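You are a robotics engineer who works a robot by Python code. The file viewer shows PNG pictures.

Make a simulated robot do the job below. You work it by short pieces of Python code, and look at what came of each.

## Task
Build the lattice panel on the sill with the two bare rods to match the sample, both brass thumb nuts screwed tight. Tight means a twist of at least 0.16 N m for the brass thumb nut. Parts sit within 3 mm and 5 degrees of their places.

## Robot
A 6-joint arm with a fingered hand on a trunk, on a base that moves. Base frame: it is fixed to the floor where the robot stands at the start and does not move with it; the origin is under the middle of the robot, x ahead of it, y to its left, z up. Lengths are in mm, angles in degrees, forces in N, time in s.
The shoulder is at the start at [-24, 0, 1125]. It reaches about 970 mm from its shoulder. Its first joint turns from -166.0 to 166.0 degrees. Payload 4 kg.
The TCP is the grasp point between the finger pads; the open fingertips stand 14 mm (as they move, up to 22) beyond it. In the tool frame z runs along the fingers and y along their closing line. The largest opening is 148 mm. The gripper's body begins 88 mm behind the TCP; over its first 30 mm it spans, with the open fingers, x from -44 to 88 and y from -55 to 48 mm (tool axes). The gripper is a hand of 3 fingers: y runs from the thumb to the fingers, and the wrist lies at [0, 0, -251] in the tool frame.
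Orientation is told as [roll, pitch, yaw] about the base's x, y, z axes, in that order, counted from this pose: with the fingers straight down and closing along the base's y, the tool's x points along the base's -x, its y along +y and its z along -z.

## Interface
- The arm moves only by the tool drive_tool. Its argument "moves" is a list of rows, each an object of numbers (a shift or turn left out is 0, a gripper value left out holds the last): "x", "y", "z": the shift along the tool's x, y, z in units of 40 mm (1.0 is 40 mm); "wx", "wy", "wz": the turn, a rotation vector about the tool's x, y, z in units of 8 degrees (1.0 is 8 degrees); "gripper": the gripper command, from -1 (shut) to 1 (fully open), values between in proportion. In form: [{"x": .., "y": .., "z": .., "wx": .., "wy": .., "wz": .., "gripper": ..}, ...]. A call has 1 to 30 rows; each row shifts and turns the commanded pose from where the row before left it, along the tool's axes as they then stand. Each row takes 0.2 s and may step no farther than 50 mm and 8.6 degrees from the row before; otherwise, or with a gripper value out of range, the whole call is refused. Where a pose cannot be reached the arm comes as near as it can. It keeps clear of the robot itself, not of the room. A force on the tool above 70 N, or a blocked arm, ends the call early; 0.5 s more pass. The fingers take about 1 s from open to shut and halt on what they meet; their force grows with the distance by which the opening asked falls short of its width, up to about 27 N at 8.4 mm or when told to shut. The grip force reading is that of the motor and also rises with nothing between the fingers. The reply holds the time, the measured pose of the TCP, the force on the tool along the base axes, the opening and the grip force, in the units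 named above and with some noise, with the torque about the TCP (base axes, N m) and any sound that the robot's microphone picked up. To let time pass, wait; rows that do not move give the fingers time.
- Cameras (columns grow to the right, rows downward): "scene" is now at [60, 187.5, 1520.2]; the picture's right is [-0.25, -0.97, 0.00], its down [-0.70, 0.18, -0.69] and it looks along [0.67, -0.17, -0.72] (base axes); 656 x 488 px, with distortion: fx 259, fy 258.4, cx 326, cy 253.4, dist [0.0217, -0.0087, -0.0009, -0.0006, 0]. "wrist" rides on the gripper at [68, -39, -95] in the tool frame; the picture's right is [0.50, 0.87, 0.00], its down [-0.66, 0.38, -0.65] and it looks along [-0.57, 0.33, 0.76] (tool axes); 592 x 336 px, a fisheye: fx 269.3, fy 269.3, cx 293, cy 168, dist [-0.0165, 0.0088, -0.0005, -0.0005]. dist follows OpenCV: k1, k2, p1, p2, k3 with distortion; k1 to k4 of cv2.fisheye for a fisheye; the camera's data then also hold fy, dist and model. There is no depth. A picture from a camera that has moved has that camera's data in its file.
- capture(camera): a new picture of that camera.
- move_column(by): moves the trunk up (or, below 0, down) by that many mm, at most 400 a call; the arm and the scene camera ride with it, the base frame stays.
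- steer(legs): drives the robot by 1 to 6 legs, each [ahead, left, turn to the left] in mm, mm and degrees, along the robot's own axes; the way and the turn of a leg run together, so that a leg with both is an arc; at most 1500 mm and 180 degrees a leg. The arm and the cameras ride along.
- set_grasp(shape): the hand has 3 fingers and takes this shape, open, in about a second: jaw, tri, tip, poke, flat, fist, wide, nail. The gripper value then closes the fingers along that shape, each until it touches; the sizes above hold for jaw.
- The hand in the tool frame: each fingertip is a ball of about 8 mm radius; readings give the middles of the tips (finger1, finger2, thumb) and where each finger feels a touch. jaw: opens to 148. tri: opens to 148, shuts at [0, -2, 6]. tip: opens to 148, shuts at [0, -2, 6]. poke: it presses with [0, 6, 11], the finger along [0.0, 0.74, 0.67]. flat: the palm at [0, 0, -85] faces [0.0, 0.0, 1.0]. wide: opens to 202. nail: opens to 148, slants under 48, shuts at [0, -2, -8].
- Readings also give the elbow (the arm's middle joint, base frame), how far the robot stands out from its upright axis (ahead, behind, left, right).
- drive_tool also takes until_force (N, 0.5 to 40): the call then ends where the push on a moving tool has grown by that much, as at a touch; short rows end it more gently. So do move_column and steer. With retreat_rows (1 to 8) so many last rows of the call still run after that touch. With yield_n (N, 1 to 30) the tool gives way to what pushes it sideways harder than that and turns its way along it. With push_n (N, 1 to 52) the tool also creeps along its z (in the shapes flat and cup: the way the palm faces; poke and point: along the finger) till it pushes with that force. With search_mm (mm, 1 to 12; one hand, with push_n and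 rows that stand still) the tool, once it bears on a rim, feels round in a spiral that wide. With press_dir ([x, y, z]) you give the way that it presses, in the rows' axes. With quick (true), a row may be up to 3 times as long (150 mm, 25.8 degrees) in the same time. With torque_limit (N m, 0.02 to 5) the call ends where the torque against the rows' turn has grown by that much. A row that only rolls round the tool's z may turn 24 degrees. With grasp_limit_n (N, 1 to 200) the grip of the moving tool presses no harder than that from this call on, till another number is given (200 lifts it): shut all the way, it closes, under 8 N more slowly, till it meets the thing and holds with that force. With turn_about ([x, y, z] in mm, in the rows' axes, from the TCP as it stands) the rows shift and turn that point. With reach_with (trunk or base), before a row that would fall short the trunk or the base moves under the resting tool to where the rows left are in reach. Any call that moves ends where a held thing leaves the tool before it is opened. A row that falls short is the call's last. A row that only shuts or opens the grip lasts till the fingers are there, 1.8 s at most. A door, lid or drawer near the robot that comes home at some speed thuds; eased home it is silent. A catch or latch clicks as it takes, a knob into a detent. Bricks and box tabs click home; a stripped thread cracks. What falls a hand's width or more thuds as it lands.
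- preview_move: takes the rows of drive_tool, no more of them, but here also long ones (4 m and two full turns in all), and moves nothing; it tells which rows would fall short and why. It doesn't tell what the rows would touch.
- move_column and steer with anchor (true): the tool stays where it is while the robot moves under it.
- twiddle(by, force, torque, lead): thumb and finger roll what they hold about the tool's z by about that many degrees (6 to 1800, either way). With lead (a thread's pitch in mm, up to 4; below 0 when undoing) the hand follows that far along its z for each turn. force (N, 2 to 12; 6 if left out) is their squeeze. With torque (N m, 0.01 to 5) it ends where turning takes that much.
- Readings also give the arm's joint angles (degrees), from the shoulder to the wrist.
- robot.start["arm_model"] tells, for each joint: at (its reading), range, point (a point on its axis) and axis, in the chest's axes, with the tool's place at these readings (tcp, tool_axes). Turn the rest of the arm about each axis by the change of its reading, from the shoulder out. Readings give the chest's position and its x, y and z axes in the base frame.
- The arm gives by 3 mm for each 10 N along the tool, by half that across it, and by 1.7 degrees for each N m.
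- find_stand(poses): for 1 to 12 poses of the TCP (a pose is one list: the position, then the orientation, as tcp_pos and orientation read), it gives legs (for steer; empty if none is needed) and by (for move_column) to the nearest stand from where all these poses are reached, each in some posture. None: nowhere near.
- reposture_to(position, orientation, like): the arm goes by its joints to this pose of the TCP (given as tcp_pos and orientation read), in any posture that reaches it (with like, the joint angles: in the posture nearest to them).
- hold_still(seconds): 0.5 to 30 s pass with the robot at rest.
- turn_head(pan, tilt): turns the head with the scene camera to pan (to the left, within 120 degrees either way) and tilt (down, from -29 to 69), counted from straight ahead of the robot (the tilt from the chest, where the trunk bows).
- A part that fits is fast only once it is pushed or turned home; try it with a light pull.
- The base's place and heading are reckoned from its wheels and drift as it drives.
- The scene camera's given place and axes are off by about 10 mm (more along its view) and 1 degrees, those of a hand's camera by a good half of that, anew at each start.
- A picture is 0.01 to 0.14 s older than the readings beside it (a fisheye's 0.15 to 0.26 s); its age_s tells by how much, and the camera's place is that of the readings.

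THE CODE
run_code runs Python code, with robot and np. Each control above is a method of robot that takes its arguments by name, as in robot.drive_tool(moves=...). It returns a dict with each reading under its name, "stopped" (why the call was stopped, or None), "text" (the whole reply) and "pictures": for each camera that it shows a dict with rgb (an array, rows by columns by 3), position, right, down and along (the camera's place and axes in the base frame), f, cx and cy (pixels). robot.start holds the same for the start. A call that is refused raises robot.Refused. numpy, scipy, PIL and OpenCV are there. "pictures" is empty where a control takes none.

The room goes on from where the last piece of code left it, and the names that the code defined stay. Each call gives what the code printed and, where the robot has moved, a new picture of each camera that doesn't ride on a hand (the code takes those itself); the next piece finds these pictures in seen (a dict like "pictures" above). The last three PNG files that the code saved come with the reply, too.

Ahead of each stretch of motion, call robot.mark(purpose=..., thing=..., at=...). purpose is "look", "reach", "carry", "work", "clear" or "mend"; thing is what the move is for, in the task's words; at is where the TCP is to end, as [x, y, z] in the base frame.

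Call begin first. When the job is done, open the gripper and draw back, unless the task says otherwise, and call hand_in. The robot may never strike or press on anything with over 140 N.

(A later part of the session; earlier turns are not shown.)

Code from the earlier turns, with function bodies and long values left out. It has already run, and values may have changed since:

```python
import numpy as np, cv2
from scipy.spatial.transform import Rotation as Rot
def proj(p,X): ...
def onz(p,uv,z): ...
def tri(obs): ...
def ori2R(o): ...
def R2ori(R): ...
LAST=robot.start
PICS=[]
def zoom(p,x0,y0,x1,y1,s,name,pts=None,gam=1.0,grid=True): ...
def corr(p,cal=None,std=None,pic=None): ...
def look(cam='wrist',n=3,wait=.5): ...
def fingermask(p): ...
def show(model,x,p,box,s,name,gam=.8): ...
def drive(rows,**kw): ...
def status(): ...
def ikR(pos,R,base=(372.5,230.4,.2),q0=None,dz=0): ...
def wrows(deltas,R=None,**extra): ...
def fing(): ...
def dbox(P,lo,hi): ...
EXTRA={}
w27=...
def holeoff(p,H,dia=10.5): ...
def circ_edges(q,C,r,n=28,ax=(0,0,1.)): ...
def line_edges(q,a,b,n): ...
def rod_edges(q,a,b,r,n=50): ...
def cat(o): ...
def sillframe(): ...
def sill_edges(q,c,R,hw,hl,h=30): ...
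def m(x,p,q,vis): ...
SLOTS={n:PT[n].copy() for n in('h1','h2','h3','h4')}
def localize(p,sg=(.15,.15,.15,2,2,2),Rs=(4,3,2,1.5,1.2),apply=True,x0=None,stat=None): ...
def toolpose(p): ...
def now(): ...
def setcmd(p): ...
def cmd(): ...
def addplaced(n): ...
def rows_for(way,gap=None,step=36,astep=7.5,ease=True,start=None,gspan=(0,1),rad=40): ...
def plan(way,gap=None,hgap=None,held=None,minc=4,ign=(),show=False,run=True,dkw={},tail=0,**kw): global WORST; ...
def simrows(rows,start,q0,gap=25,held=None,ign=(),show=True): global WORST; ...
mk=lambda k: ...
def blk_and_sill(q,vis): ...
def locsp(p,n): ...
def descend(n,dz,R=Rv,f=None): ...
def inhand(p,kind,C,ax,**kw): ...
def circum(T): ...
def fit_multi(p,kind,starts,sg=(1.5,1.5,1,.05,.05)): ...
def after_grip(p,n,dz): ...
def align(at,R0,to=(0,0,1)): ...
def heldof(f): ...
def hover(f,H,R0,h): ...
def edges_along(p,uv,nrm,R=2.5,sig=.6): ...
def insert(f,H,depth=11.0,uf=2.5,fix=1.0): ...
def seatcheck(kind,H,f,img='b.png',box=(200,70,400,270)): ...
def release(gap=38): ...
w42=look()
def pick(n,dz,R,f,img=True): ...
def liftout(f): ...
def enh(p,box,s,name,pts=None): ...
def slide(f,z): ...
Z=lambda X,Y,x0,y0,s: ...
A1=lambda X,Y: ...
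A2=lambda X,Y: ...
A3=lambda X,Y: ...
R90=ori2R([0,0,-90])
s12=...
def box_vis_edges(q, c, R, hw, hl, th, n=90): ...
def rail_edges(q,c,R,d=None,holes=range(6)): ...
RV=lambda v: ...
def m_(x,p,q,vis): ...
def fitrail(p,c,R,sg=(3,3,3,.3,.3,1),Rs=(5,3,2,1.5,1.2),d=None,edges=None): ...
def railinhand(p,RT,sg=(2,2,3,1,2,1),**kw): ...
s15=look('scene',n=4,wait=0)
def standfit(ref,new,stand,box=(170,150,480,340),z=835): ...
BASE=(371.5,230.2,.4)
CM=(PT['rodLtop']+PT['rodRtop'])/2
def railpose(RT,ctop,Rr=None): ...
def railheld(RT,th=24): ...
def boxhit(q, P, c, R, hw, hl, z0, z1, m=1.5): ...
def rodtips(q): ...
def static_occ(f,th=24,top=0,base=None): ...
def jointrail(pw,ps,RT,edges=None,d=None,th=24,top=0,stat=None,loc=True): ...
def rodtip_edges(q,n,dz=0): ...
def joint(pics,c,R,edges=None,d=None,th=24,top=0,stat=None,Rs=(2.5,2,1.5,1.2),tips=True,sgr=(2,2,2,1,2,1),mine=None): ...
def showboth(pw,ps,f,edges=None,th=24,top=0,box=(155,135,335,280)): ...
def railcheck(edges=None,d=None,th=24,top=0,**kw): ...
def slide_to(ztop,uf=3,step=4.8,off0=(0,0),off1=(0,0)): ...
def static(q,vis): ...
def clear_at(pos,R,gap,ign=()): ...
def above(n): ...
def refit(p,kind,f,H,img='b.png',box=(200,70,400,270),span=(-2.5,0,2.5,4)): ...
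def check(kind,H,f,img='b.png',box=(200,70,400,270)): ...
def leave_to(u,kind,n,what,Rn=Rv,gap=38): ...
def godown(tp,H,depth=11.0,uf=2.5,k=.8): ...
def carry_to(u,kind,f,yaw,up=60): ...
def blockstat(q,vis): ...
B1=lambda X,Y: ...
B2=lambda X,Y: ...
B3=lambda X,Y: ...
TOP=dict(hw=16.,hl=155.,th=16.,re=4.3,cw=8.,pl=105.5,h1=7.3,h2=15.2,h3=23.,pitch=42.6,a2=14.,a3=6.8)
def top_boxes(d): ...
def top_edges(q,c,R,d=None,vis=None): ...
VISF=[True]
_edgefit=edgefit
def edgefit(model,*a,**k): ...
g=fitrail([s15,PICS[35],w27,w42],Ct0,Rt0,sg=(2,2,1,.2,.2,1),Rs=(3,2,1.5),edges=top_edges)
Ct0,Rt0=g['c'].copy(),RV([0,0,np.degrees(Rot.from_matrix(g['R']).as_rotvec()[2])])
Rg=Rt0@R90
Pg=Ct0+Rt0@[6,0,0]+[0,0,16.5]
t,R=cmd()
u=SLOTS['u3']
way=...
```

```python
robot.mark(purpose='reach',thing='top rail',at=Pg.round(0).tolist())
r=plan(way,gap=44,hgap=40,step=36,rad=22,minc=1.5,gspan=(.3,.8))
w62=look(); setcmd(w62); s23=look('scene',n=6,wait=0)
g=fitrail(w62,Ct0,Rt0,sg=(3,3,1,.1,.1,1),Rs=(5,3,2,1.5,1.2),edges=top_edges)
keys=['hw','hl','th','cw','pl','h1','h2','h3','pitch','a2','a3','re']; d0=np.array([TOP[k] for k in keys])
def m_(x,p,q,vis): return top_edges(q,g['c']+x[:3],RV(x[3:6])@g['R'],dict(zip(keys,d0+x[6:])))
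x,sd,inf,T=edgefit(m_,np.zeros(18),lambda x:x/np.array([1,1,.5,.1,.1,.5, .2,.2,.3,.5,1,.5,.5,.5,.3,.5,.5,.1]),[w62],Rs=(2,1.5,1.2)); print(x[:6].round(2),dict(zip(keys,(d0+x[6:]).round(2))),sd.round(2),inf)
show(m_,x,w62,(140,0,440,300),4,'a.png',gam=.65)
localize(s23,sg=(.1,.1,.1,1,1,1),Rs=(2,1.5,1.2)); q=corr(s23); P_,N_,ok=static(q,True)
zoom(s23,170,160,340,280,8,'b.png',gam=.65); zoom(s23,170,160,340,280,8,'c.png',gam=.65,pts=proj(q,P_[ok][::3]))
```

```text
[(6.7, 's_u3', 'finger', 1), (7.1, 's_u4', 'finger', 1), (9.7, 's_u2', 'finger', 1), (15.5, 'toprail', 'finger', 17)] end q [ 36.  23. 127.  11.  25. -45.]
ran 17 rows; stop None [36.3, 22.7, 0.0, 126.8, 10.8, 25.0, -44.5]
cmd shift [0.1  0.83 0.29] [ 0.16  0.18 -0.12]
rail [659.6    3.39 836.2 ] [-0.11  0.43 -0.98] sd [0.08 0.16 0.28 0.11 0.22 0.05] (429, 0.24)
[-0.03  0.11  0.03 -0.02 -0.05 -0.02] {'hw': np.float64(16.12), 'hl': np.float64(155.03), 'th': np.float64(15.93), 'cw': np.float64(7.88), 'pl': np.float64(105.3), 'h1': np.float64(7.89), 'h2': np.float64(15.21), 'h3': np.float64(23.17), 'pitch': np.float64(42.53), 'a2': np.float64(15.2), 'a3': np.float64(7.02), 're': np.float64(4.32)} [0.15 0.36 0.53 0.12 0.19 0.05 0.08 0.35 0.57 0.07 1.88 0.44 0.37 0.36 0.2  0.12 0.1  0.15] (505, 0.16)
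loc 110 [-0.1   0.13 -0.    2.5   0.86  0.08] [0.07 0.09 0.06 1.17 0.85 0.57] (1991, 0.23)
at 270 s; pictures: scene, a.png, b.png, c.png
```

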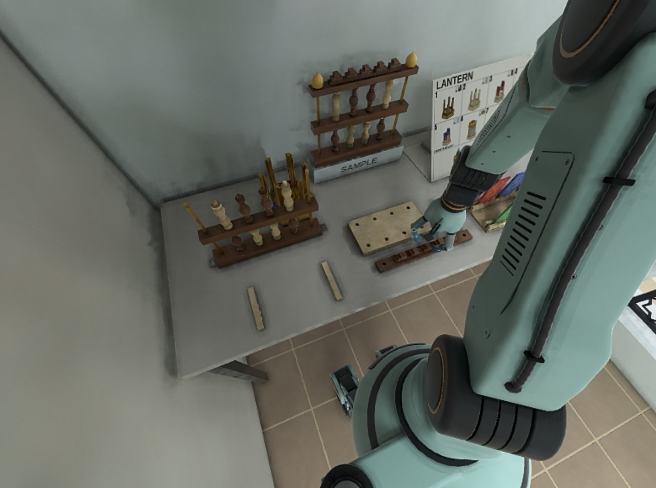

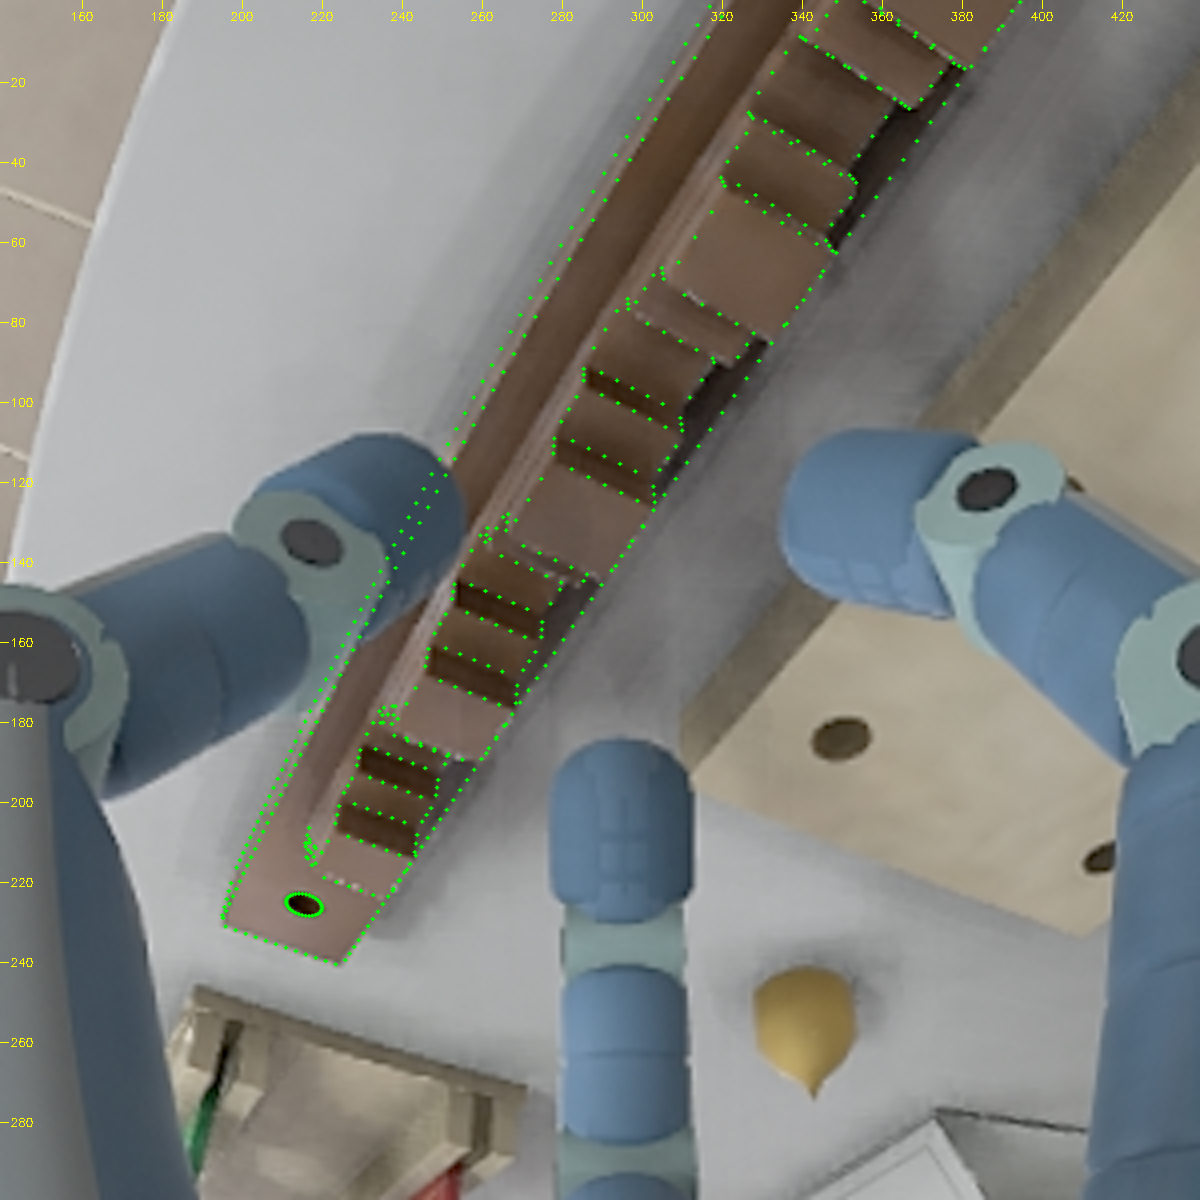

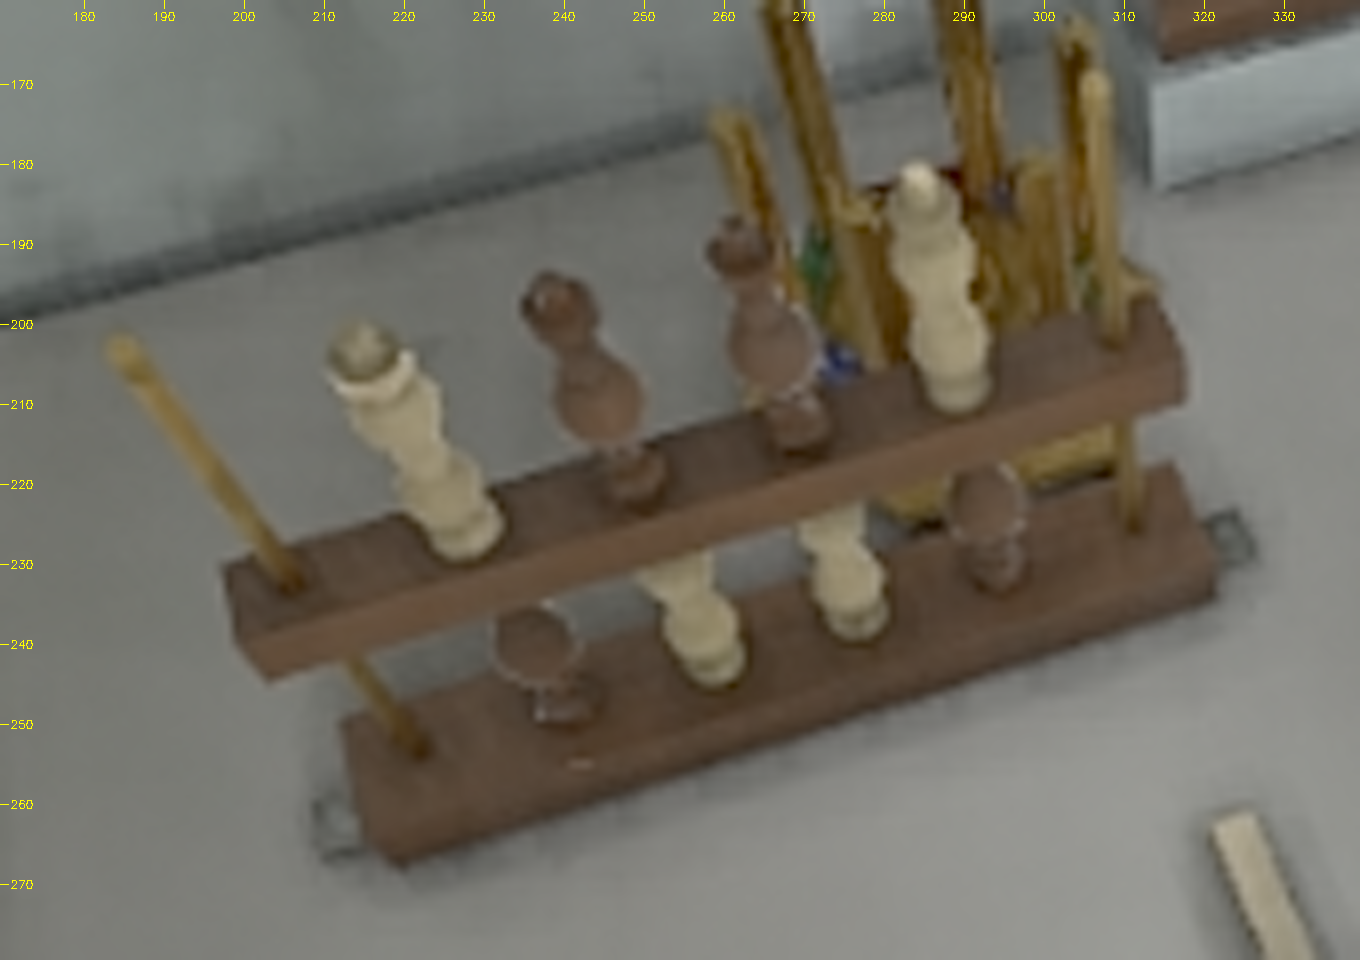

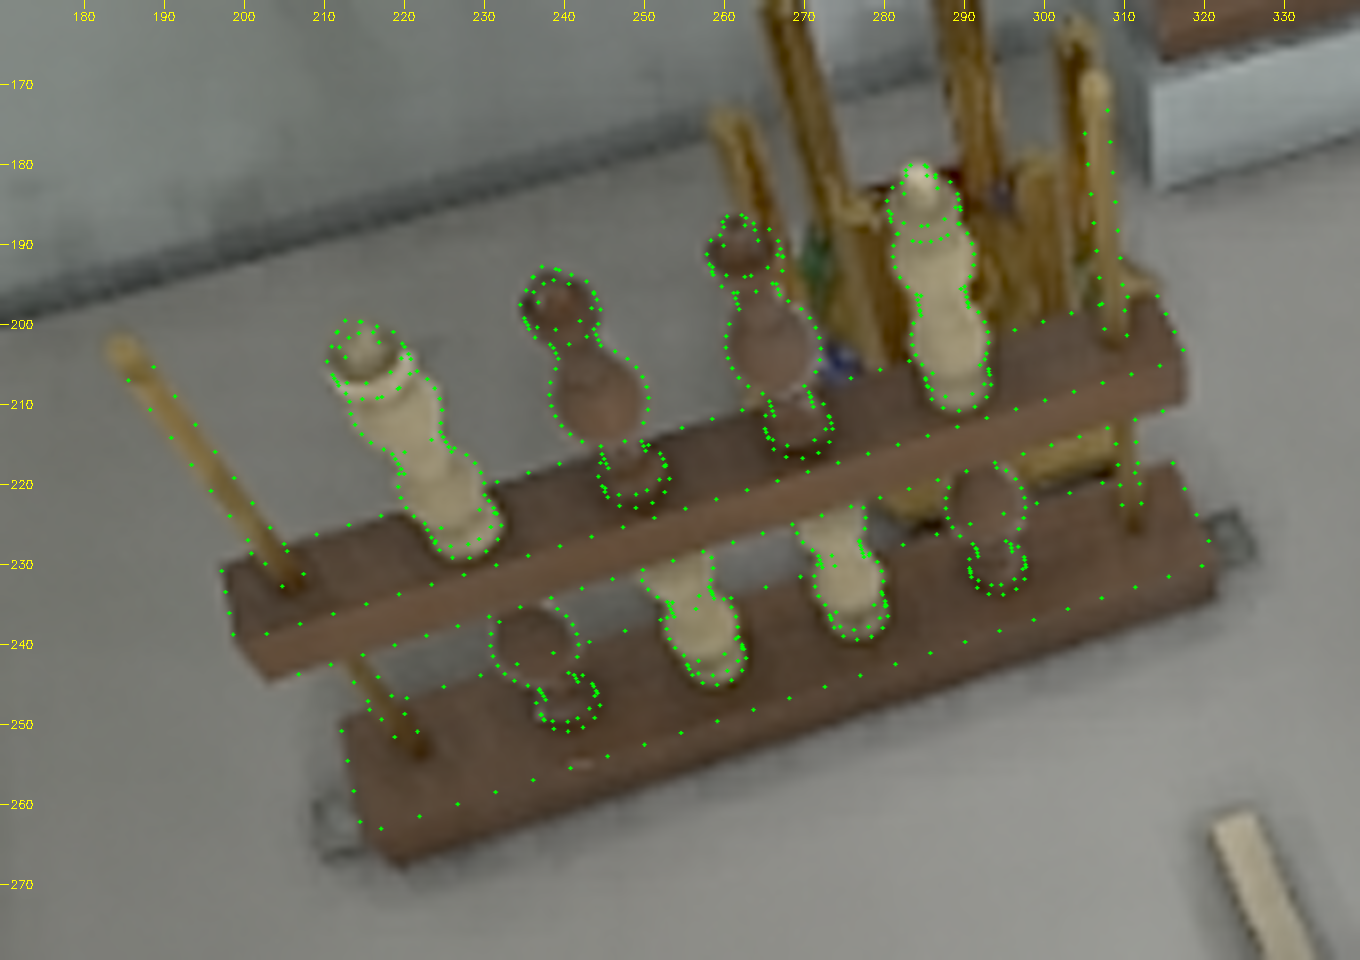

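```python
TOP.update(cw=7.9,pl=105.3,h1=7.8,h2=15.3,h3=23.1,pitch=42.53,a2=15.1,a3=7.0)
g=fitrail(w62,g['c'],g['R'],sg=(3,3,1,.1,.1,1),Rs=(2,1.5,1.2),edges=top_edges)
Ct0=g['c'].copy(); Rt0=RV([0,0,np.degrees(Rot.from_matrix(g['R']).as_rotvec()[2])])
Rg=Rt0@R90; Pg=Ct0+Rt0@[5.5,0,0]+[0,0,16.2]
r=plan([(Pg,Rg)],step=13,hgap=44,minc=2,tail=1)
w63=look(); setcmd(w63); g=fitrail(w63,Ct0,Rt0,sg=(2,2,1,.2,.3,.5),Rs=(3,2,1.5,1.2),edges=top_edges); t,R=cmd(); e=R.T@(g['c']-t); print('rail in tool',e.round(2),LAST.get('touch'))
de=e-[0,-5.5,16]
if np.abs(de).max()<3 and not LAST.get('touch'):
    rows=[] if np.abs(de).max()<1.0 else [dict(zip('xyz',(de/40).tolist())),{'x':0.}]
    drive(rows+[{'gripper':-1}],grasp_limit_n=12); fing()
    w64=look(wait=.8); fing(); status(); setcmd(w64)
    g=fitrail(w64,g['c'],g['R'],sg=(3,3,1,.5,3,1.5),edges=top_edges); t,R=cmd(); RT=dict(c=R.T@(g['c']-t),R=R.T@g['R']); print(RT['c'].round(2))
    show(g['m'],g['x'],w64,(140,0,440,300),4,'a.png',gam=.65)
```

```text
rail [659.55   3.52 836.28] [-0.12  0.41 -0.98] sd [0.07 0.1  0.2  0.09 0.15 0.05] (481, 0.19)
[(2.6, 'toprail', 'finger', 5), (17.0, 'table', 'finger', 5), (20.1, 'block', 'finger', 5), (161.5, 'panes', 'finger', 5)] end q [ 36.  27. 127.  13.  20. -47.]
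ran 6 rows; stop None [36.0, 27.5, 0.0, 126.8, 13.5, 19.9, -47.1]
cmd shift [ 1.86 -1.46  1.14] [-0.02 -0.3   0.07]
rail [660.25   2.12 837.62] [-0.07  0.22 -0.85] sd [0.06 0.08 0.14 0.08 0.18 0.04] (466, 0.19)
rail in tool [ 0.06 -6.75 15.97] None
   tips [[13.7, 8.7, 4.8], [-13.1, 8.4, 5.7], [0.6, -20.7, 6.0]] touch [[13.6, 2.3, 5.1], [-13.3, 2.5, 6.1], [-0.3, -13.7, 5.7]] gap 20.4 force 11.7 F [0.2, 0.2, 0.1]
   tips [[9.2, 8.3, 2.5], [-5.5, 7.9, 4.1], [-0.1, -19.5, 5.9]] touch [[7.5, 1.3, 4.4], [-7.2, 2.5, 5.1], [1.1, -14.1, 5.9]] gap 17.7 force 11.7 F [0.8, -0.1, 0.6]
t 274.2 stop None | pose [663.1   4.7 852.2] [  0.12   0.04 -90.89] err [-2.6   2.67 -1.42  0.06  0.18  0.03] F [0.8, -0.1, 0.6] T [0.01, -0.01, 0.01] gap 17.7 11.7
cmd shift [-2.6   2.67 -1.42] [0.06 0.18 0.03]
rail [660.24   2.73 834.59] [-0.74 -4.98 -1.05] sd [0.1  0.13 0.2  0.12 0.29 0.06] (361, 0.39)
[-2.04 -2.83 17.64]
at 274 s; pictures: scene, a.png
```

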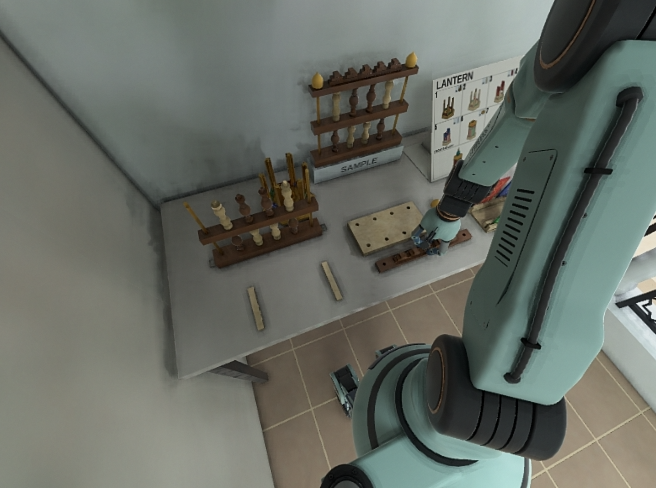

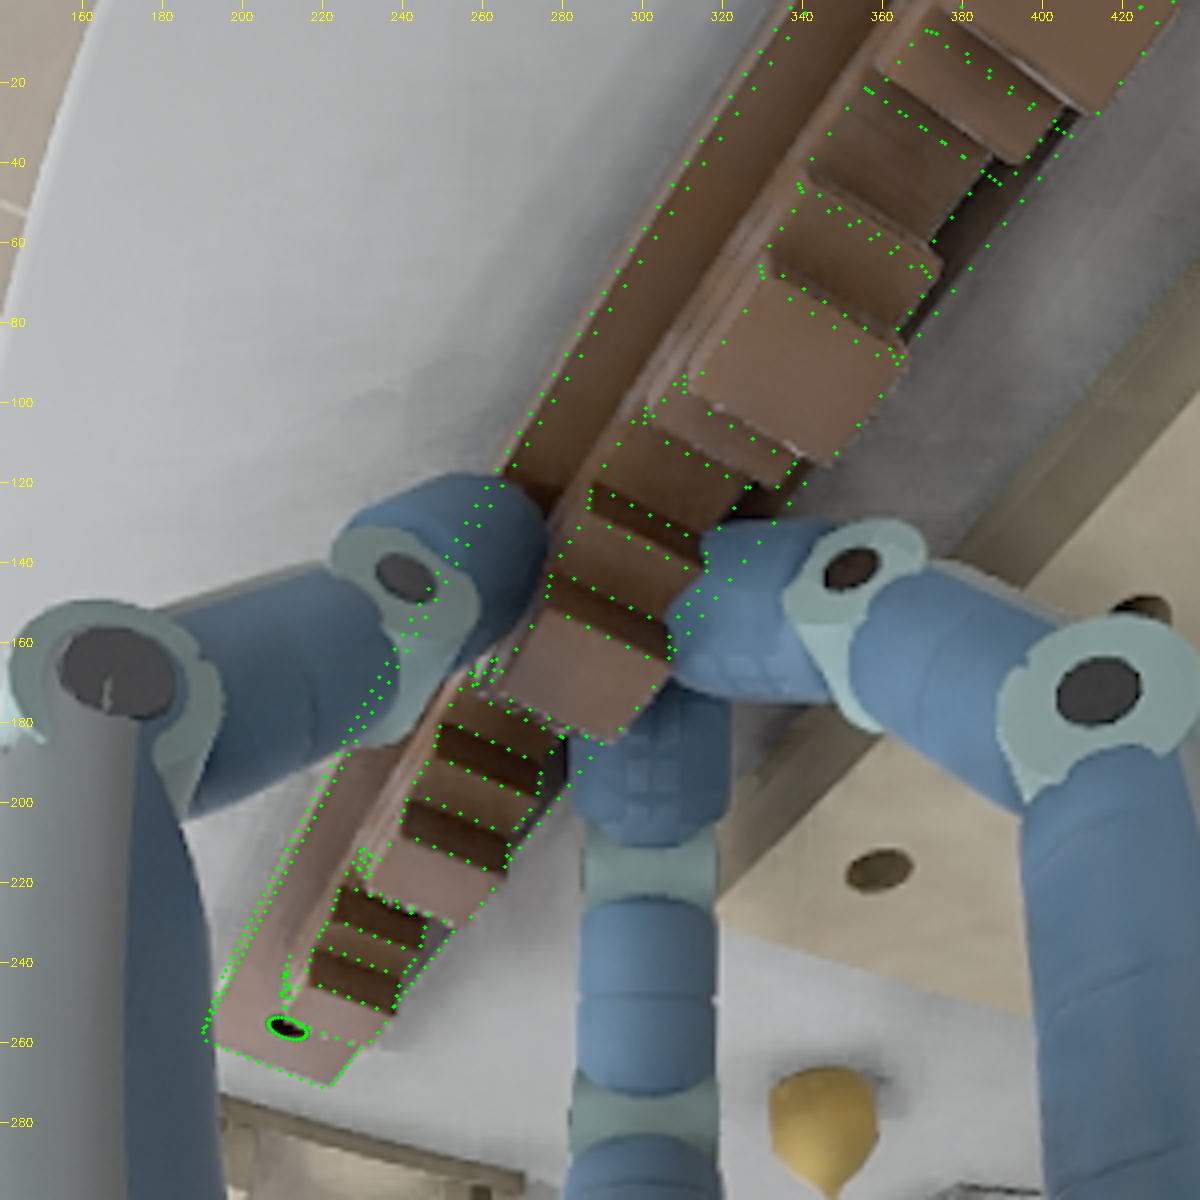

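```python
def score_edges(p,P,N,ok):
    q=corr(p); uv=proj(q,P); n=proj(q,P+N*.3)-uv; n/=np.linalg.norm(n,axis=1)[:,None]+1e-9
    ok=ok&(uv[:,1]>2)&(uv[:,1]<333)&(uv[:,0]>3)&(uv[:,0]<588); ok&=~fingermask(p)[np.clip(uv[:,1],0,335).astype(int),np.clip(uv[:,0],0,591).astype(int)]
    off,g=edges_along(p,uv[ok],n[ok],1.2); return float(((np.abs(off)<.6)*np.clip(g/.1,0,1)).sum())
def topinhand(p,starts):
    t,R=toolpose(p); best=None
    import io,contextlib
    for c,rv in starts:
        with contextlib.redirect_stdout(io.StringIO()): g=fitrail(p,t+R@np.array(c,float),R@R90.T@RV(rv),sg=(1.5,1.5,1.5,1,2,1),Rs=(4,3,2,1.5,1.2),edges=top_edges)
        g['score']=score_edges(p,*top_edges(corr(p),g['c'],g['R'])); T=dict(c=R.T@(g['c']-t),R=R.T@g['R']); T['rv']=np.degrees(Rot.from_matrix(R90@T['R']).as_rotvec())
        print('  in tool',T['c'].round(2),T['rv'].round(2),round(g['score']))
        if best is None or g['score']>best[0]['score']: best=(g,T)
    return best
g,RT=topinhand(w64,[((0,-5,16),(0,0,0)),((0,-4.5,15.5),(0,-3,0)),((0,-4,15),(0,-6,0))])
show(g['m'],g['x'],w64,(140,0,440,300),3,'a.png',gam=.65)
robot.mark(purpose='carry',thing='top rail',at=[861,423,1077])
r=drive(wrows([[0,0,d] for d in(1.5,3,6,10,14,10,4)])); print(r['stopped']); fing()
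w65=look(); fing(); print(LAST['mean force']); setcmd(w65)
g,RT=topinhand(w65,[(RT['c'],RT['rv']),(RT['c']+[0,.7,-.5],RT['rv']+[0,-4,0]),(RT['c']+[0,.7,-.5],RT['rv']+[0,-4,2]),(RT['c']+[0,1.3,-1],RT['rv']+[0,-7,0])])
show(g['m'],g['x'],w65,(140,0,440,300),4,'b.png',gam=.65)
```

```text
in tool [ 0.42 -4.41 14.92] [-0.01 -3.11  0.33] 381
  in tool [ 0.42 -4.41 14.92] [-0.01 -3.11  0.33] 381
  in tool [ 0.42 -4.4  14.92] [-0.01 -3.12  0.33] 381
None
   tips [[8.0, 7.1, 2.1], [-4.6, 8.1, 3.4], [-0.1, -19.5, 5.9]] touch [[5.9, 3.1, 4.1], [-4.5, 3.1, 4.8], [-0.3, -14.0, 6.4]] gap 17.6 force 11.5 F [0.9, 0.0, -1.8]
   tips [[8.0, 7.1, 2.1], [-4.6, 8.1, 3.4], [-0.1, -19.5, 5.9]] touch [[5.6, 2.9, 4.0], [-3.8, 3.0, 4.9], [0.0, -13.5, 6.0]] gap 17.7 force 11.8 F [0.5, 1.3, -1.2]
[0.01, 0.0, -1.32]
cmd shift [ 1.17 -0.18 -0.92] [-0.03 -0.06 -0.03]
  in tool [ 0.61 -4.58 15.27] [-0.34 -5.01  1.84] 394
  in tool [ 0.59 -4.53 15.31] [-0.36 -5.24  1.81] 382
  in tool [ 0.62 -4.58 15.26] [-0.34 -5.02  1.84] 394
  in tool [ 0.7  -2.48 14.9 ] [-0.15 -8.63  0.56] 245
at 276 s; pictures: scene, a.png, b.png
```

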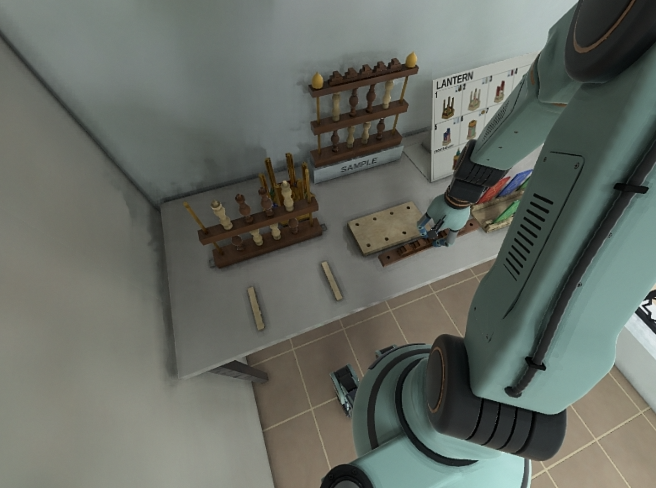

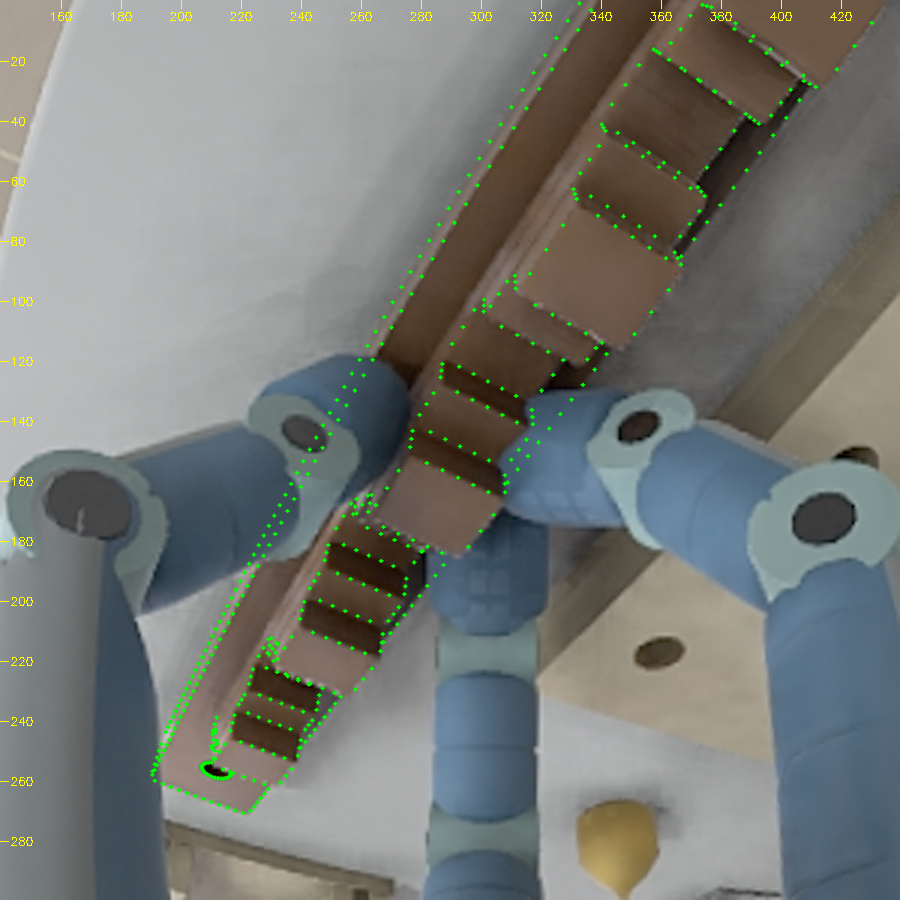

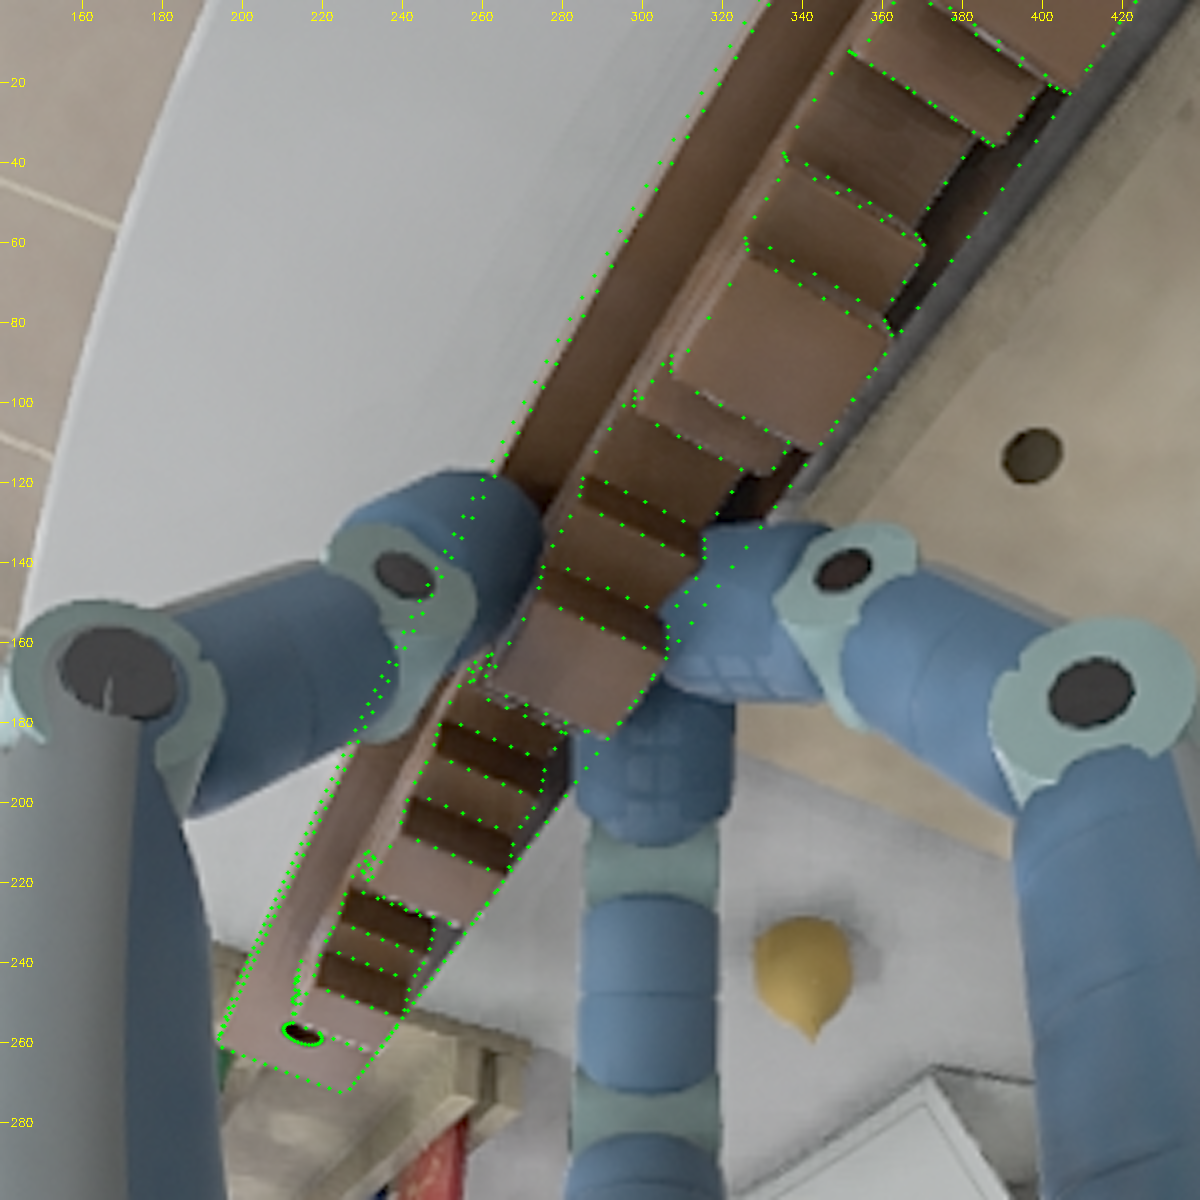

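```python
EXTRA.pop('toprail',None)
def topheld(RT): return [(RT['c']+RT['R']@[sx*8,yy,-8],8.6) for yy in np.arange(-147,148,7) for sx in(-1,0,1)]
Ph,Rh=railpose(RT,CM+[0,0,9+16]); print(Ph,R2ori(Rh)); t,R=cmd()
way=[(t+[5,10,60],None),((735,260,1095),Rh),(Ph+[-55,-12,12],Rh),(Ph,Rh)]
r=plan(way,hgap=18,held=topheld(RT),step=32,rad=70,minc=5)
def topcheck(wait=.7):
    pw=look(wait=wait); fing(); print(LAST['mean force'],LAST['torque']); ps=look('scene',n=6,wait=0)
    rv=np.degrees(Rot.from_matrix(R90@RT['R']).as_rotvec()); g,T=topinhand(pw,[(RT['c'],rv),(RT['c'],rv+[-1,0,0]),(RT['c'],rv+[1,0,0])])
    f,T=joint([pw,ps],g['c'],g['R'],edges=top_edges,th=16,top=0,stat=stat_top(g),sgr=(1.5,1.5,1.5,.5,.5,.5)); showboth(pw,ps,f,top_edges,16,0); return pw,ps,f,T
def stat_top(g):
    def s(q,vis):
        P,N,ok=static(q,vis)
        if vis: ok=ok&~boxhit(q,P,g['c'],g['R'],8,106,0,23,1)
        return P,N,ok
    return s
if r: w66,s24,f,RT2=topcheck()
```

```text
[ 861.87721864  421.90460627 1112.35929944] [ -5.01369539   0.25920616 -92.65547396]
[(5.3, 'rodL', 'held', 20), (5.3, 'rodR', 'held', 20), (24.7, 's_u1', 'held', 20), (24.7, 's_u2', 'held', 20)] end q [-20.  24.  75.  -0.  78.  23.]
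ran 20 rows; stop None [-20.4, 24.0, 0.0, 75.9, -0.7, 77.6, 23.2]
   tips [[8.5, 6.7, 1.9], [-6.0, 7.3, 2.9], [-0.1, -19.0, 7.2]] touch [[5.4, 2.4, 4.8], [-5.2, 2.0, 5.4], [-0.2, -15.2, 6.0]] gap 17.0 force 11.9 F [-1.0, 0.3, -0.9]
[-0.02, -0.26, -1.33] [0.01, -0.06, -0.03]
  in tool [ 0.31 -5.31 15.49] [-0.54 -4.14  0.4 ] 362
  in tool [ 0.31 -5.3  15.49] [-0.54 -4.15  0.4 ] 363
  in tool [ 0.31 -5.31 15.49] [-0.54 -4.14  0.4 ] 362
  cam wrist [-0.01 -0.04  0.15  0.35  0.49  0.47]
  cam scene [-0.07  0.05 -0.02  1.47  0.72 -0.24]
  rail [ 854.08  422.51 1096.77] [-0.44  0.76 -1.02] tipdz 0.0 sd [0.32 0.22 0.39 0.11 0.2  0.13 2.  ] (3174, 0.21)
  in tool [ 0.31 -5.31 15.48] [-0.54 -4.1   0.41]
   rodL bottom of hole - rod top [ 0.25 -0.48  7.15]  top [ 0.46 -0.36 23.14]
   rodR bottom of hole - rod top [-4.55 -0.46  9.3 ]  top [-4.34 -0.33 25.3 ]
at 281 s; pictures: scene, b.png, c.png
```

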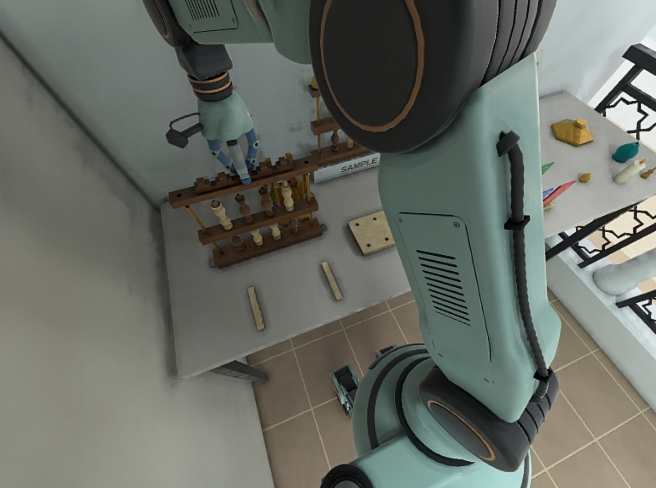

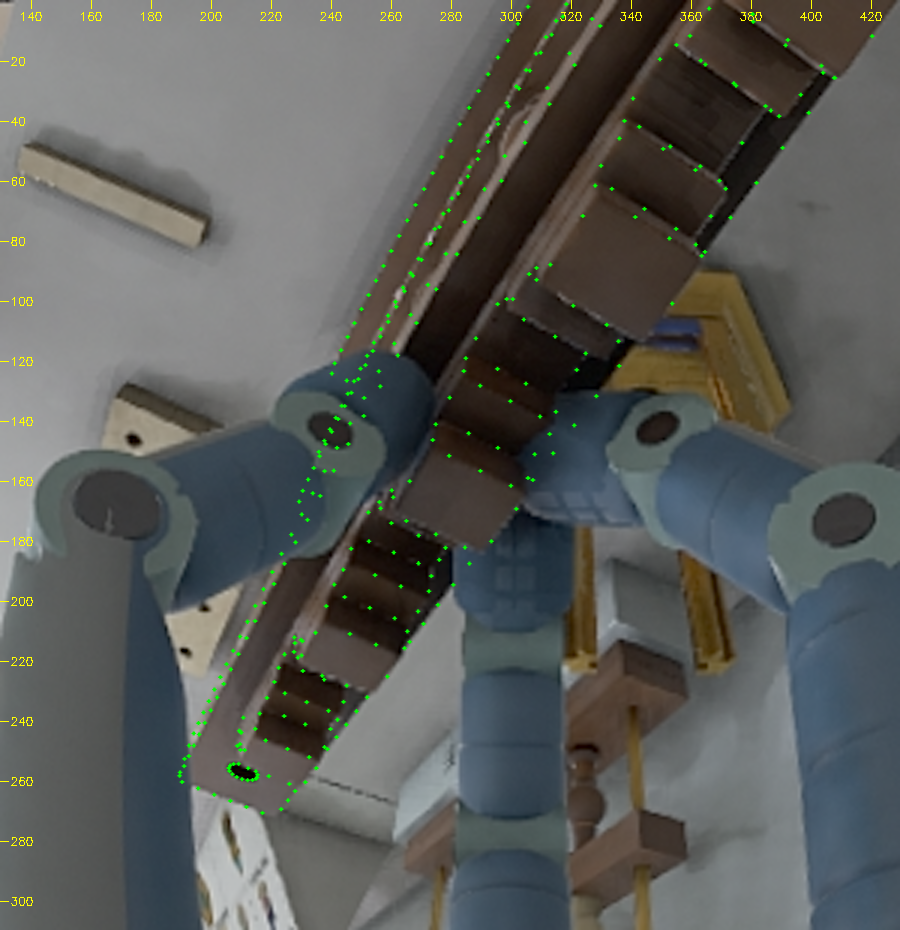

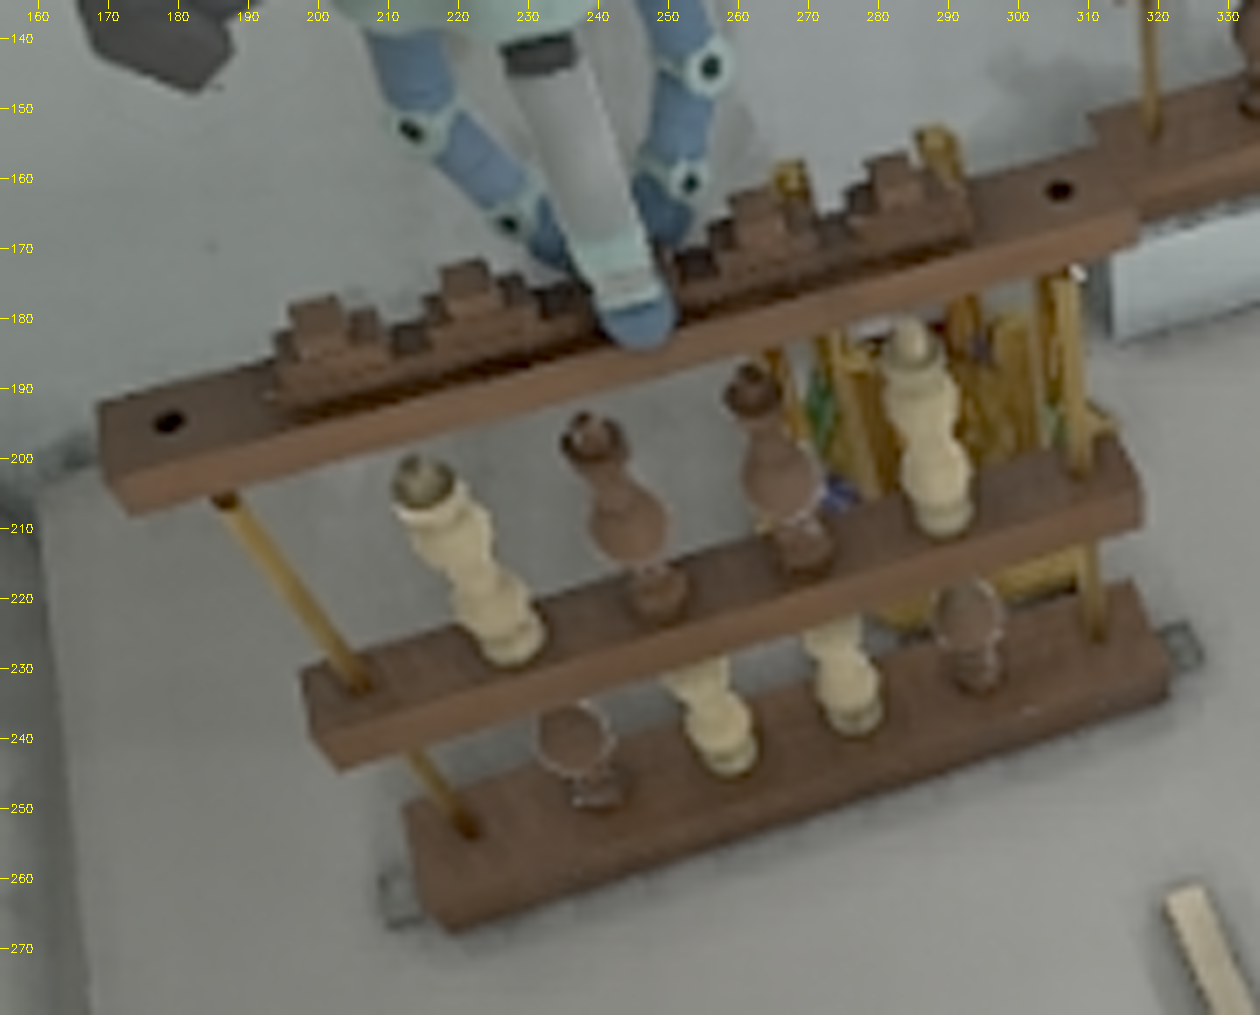

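```python
setcmd(w66); RT=RT2
P1,R1=railpose(RT,CM+[0,0,3.5+16]); rr,_,_=rows_for([(P1,R1)],step=2.5,astep=.5,ease=False); drive(rr+[{'x':0.}])
w67,s25,f,RT2=topcheck(.6)
```

```text
cmd shift [-1.22  0.02 -0.61] [-0.2  -0.17  0.4 ]
   tips [[8.0, 7.2, 3.5], [-6.0, 7.3, 2.9], [-0.1, -19.0, 7.2]] touch [[5.8, 2.7, 4.6], [-5.2, 2.6, 5.6], [0.3, -15.5, 5.9]] gap 16.9 force 12.1 F [0.6, 0.6, -1.8]
[0.12, 0.03, -1.22] [-0.01, 0.0, 0.01]
  in tool [ 0.22 -5.34 15.62] [-1.16 -3.92  0.63] 365
  in tool [ 0.22 -5.34 15.62] [-1.17 -3.92  0.63] 365
  in tool [ 0.23 -5.35 15.61] [-1.17 -3.92  0.63] 365
  cam wrist [-0.01  0.02  0.06  0.09  0.31 -0.17]
  cam scene [-0.07  0.05  0.    1.51  0.53 -0.24]
  rail [ 856.28  422.84 1092.05] [-0.45  0.51 -0.02] tipdz -0.0 sd [0.25 0.21 0.33 0.1  0.2  0.11 2.  ] (3112, 0.21)
  in tool [ 0.21 -5.34 15.63] [-1.17 -3.88  0.63]
   rodL bottom of hole - rod top [ 0.15 -0.1   2.44]  top [ 0.3   0.02 18.44]
   rodR bottom of hole - rod top [ 0.09 -0.19  4.57]  top [ 0.23 -0.06 20.57]
at 283 s; pictures: scene, b.png, c.png
```

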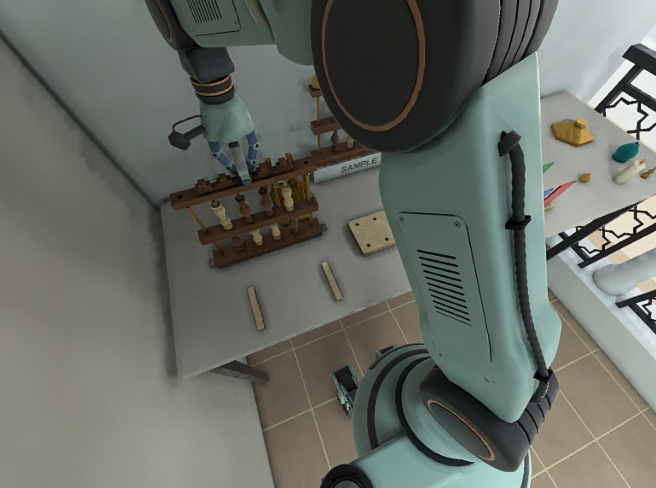

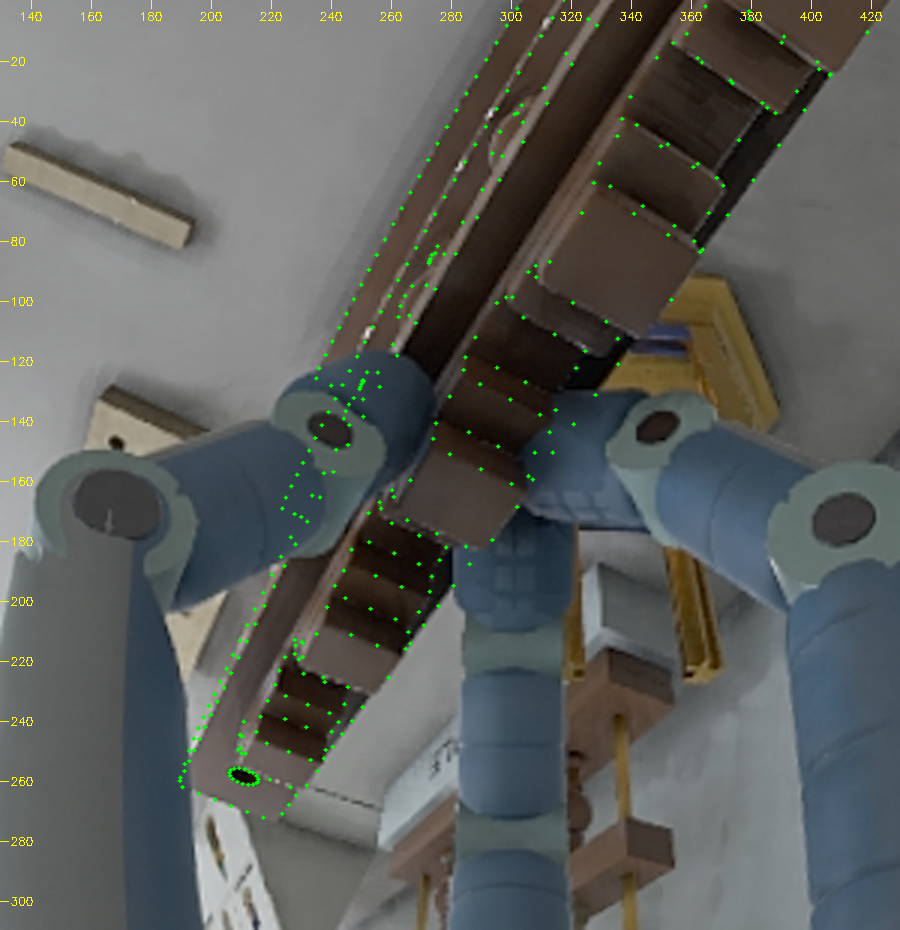

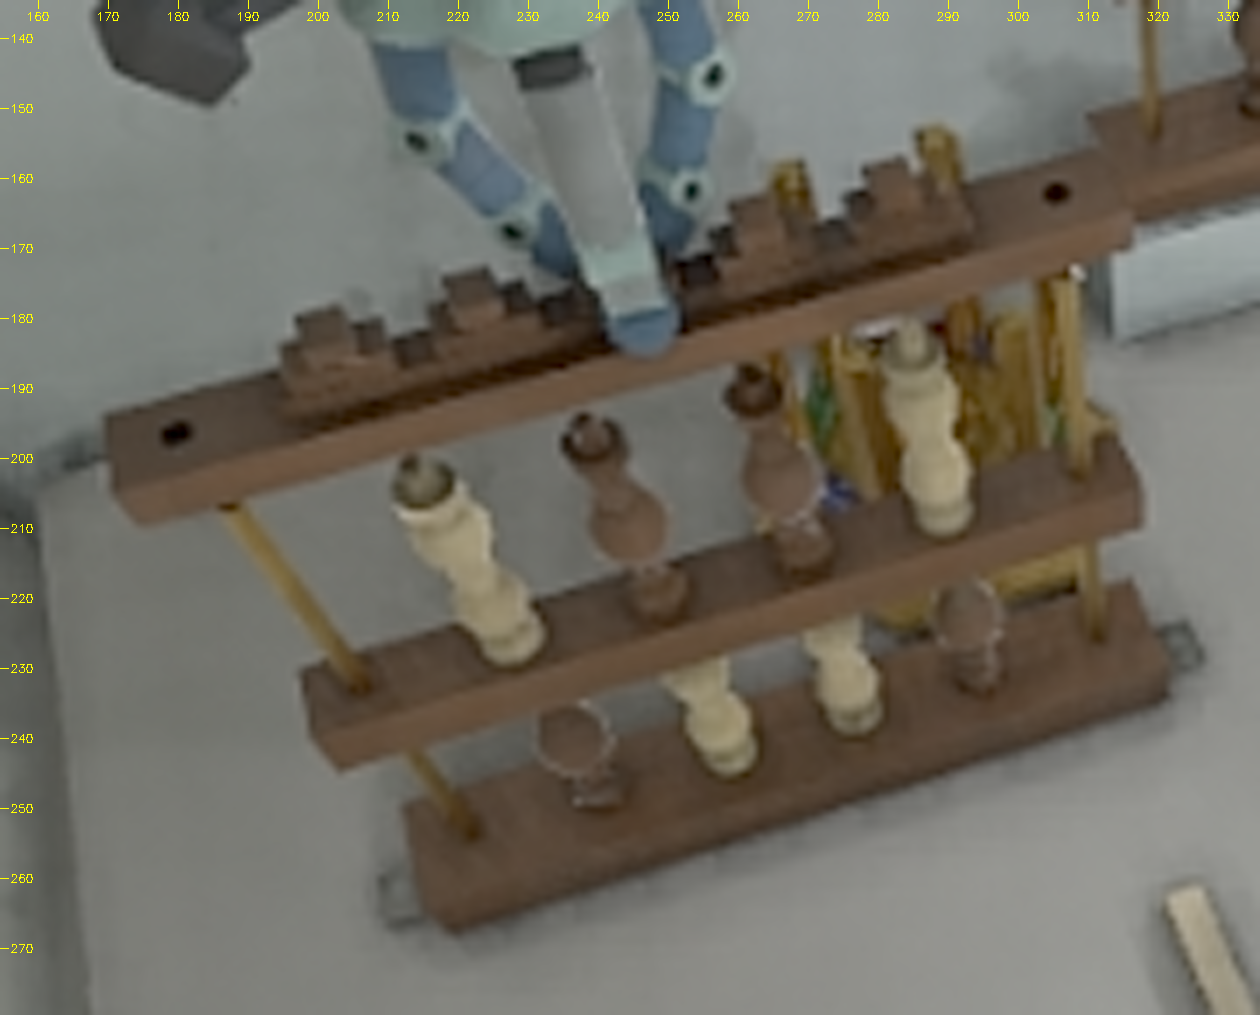

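```python
setcmd(w67); RT=RT2
r=drive(wrows([[0,0,-s] for s in(.8,1.2,1.4,1.5,1.6,1.9,2.1,2.1,1.7,1.0)]),until_force=2.5); print(r['stopped'])
w68,s26,f,RT2=topcheck(.6)
```

```text
cmd shift [ 0.38 -0.    0.12] [ 0.17  0.28 -0.27]
None
   tips [[8.0, 7.2, 3.5], [-6.0, 7.3, 2.9], [-0.1, -19.0, 7.2]] touch [[6.8, 1.5, 5.6], [-4.4, 1.6, 6.1], [0.4, -14.8, 6.4]] gap 16.9 force 11.8 F [0.4, 0.6, -0.9]
[-0.15, -0.12, -1.21] [-0.01, 0.03, 0.02]
  in tool [ 0.35 -5.46 15.54] [-1.09 -3.98  1.  ] 368
  in tool [ 0.35 -5.46 15.54] [-1.09 -3.98  1.  ] 368
  in tool [ 0.35 -5.46 15.53] [-1.09 -3.98  1.  ] 368
  cam wrist [ 0.02 -0.01  0.01 -0.43 -0.26 -0.47]
  cam scene [-0.12  0.03 -0.01  1.19  1.13 -0.22]
  rail [ 855.89  422.99 1076.76] [-0.33  0.47  0.34] tipdz 0.0 sd [0.25 0.24 0.36 0.11 0.2  0.09 2.  ] (2893, 0.21)
  in tool [ 0.34 -5.47 15.54] [-1.07 -3.88  1.  ]
   rodL bottom of hole - rod top [ -1.06   0.1  -12.56]  top [-0.92  0.19  3.44]
   rodR bottom of hole - rod top [  0.55  -0.01 -11.01]  top [0.68 0.08 4.99]
at 286 s; pictures: scene, b.png, c.png
```

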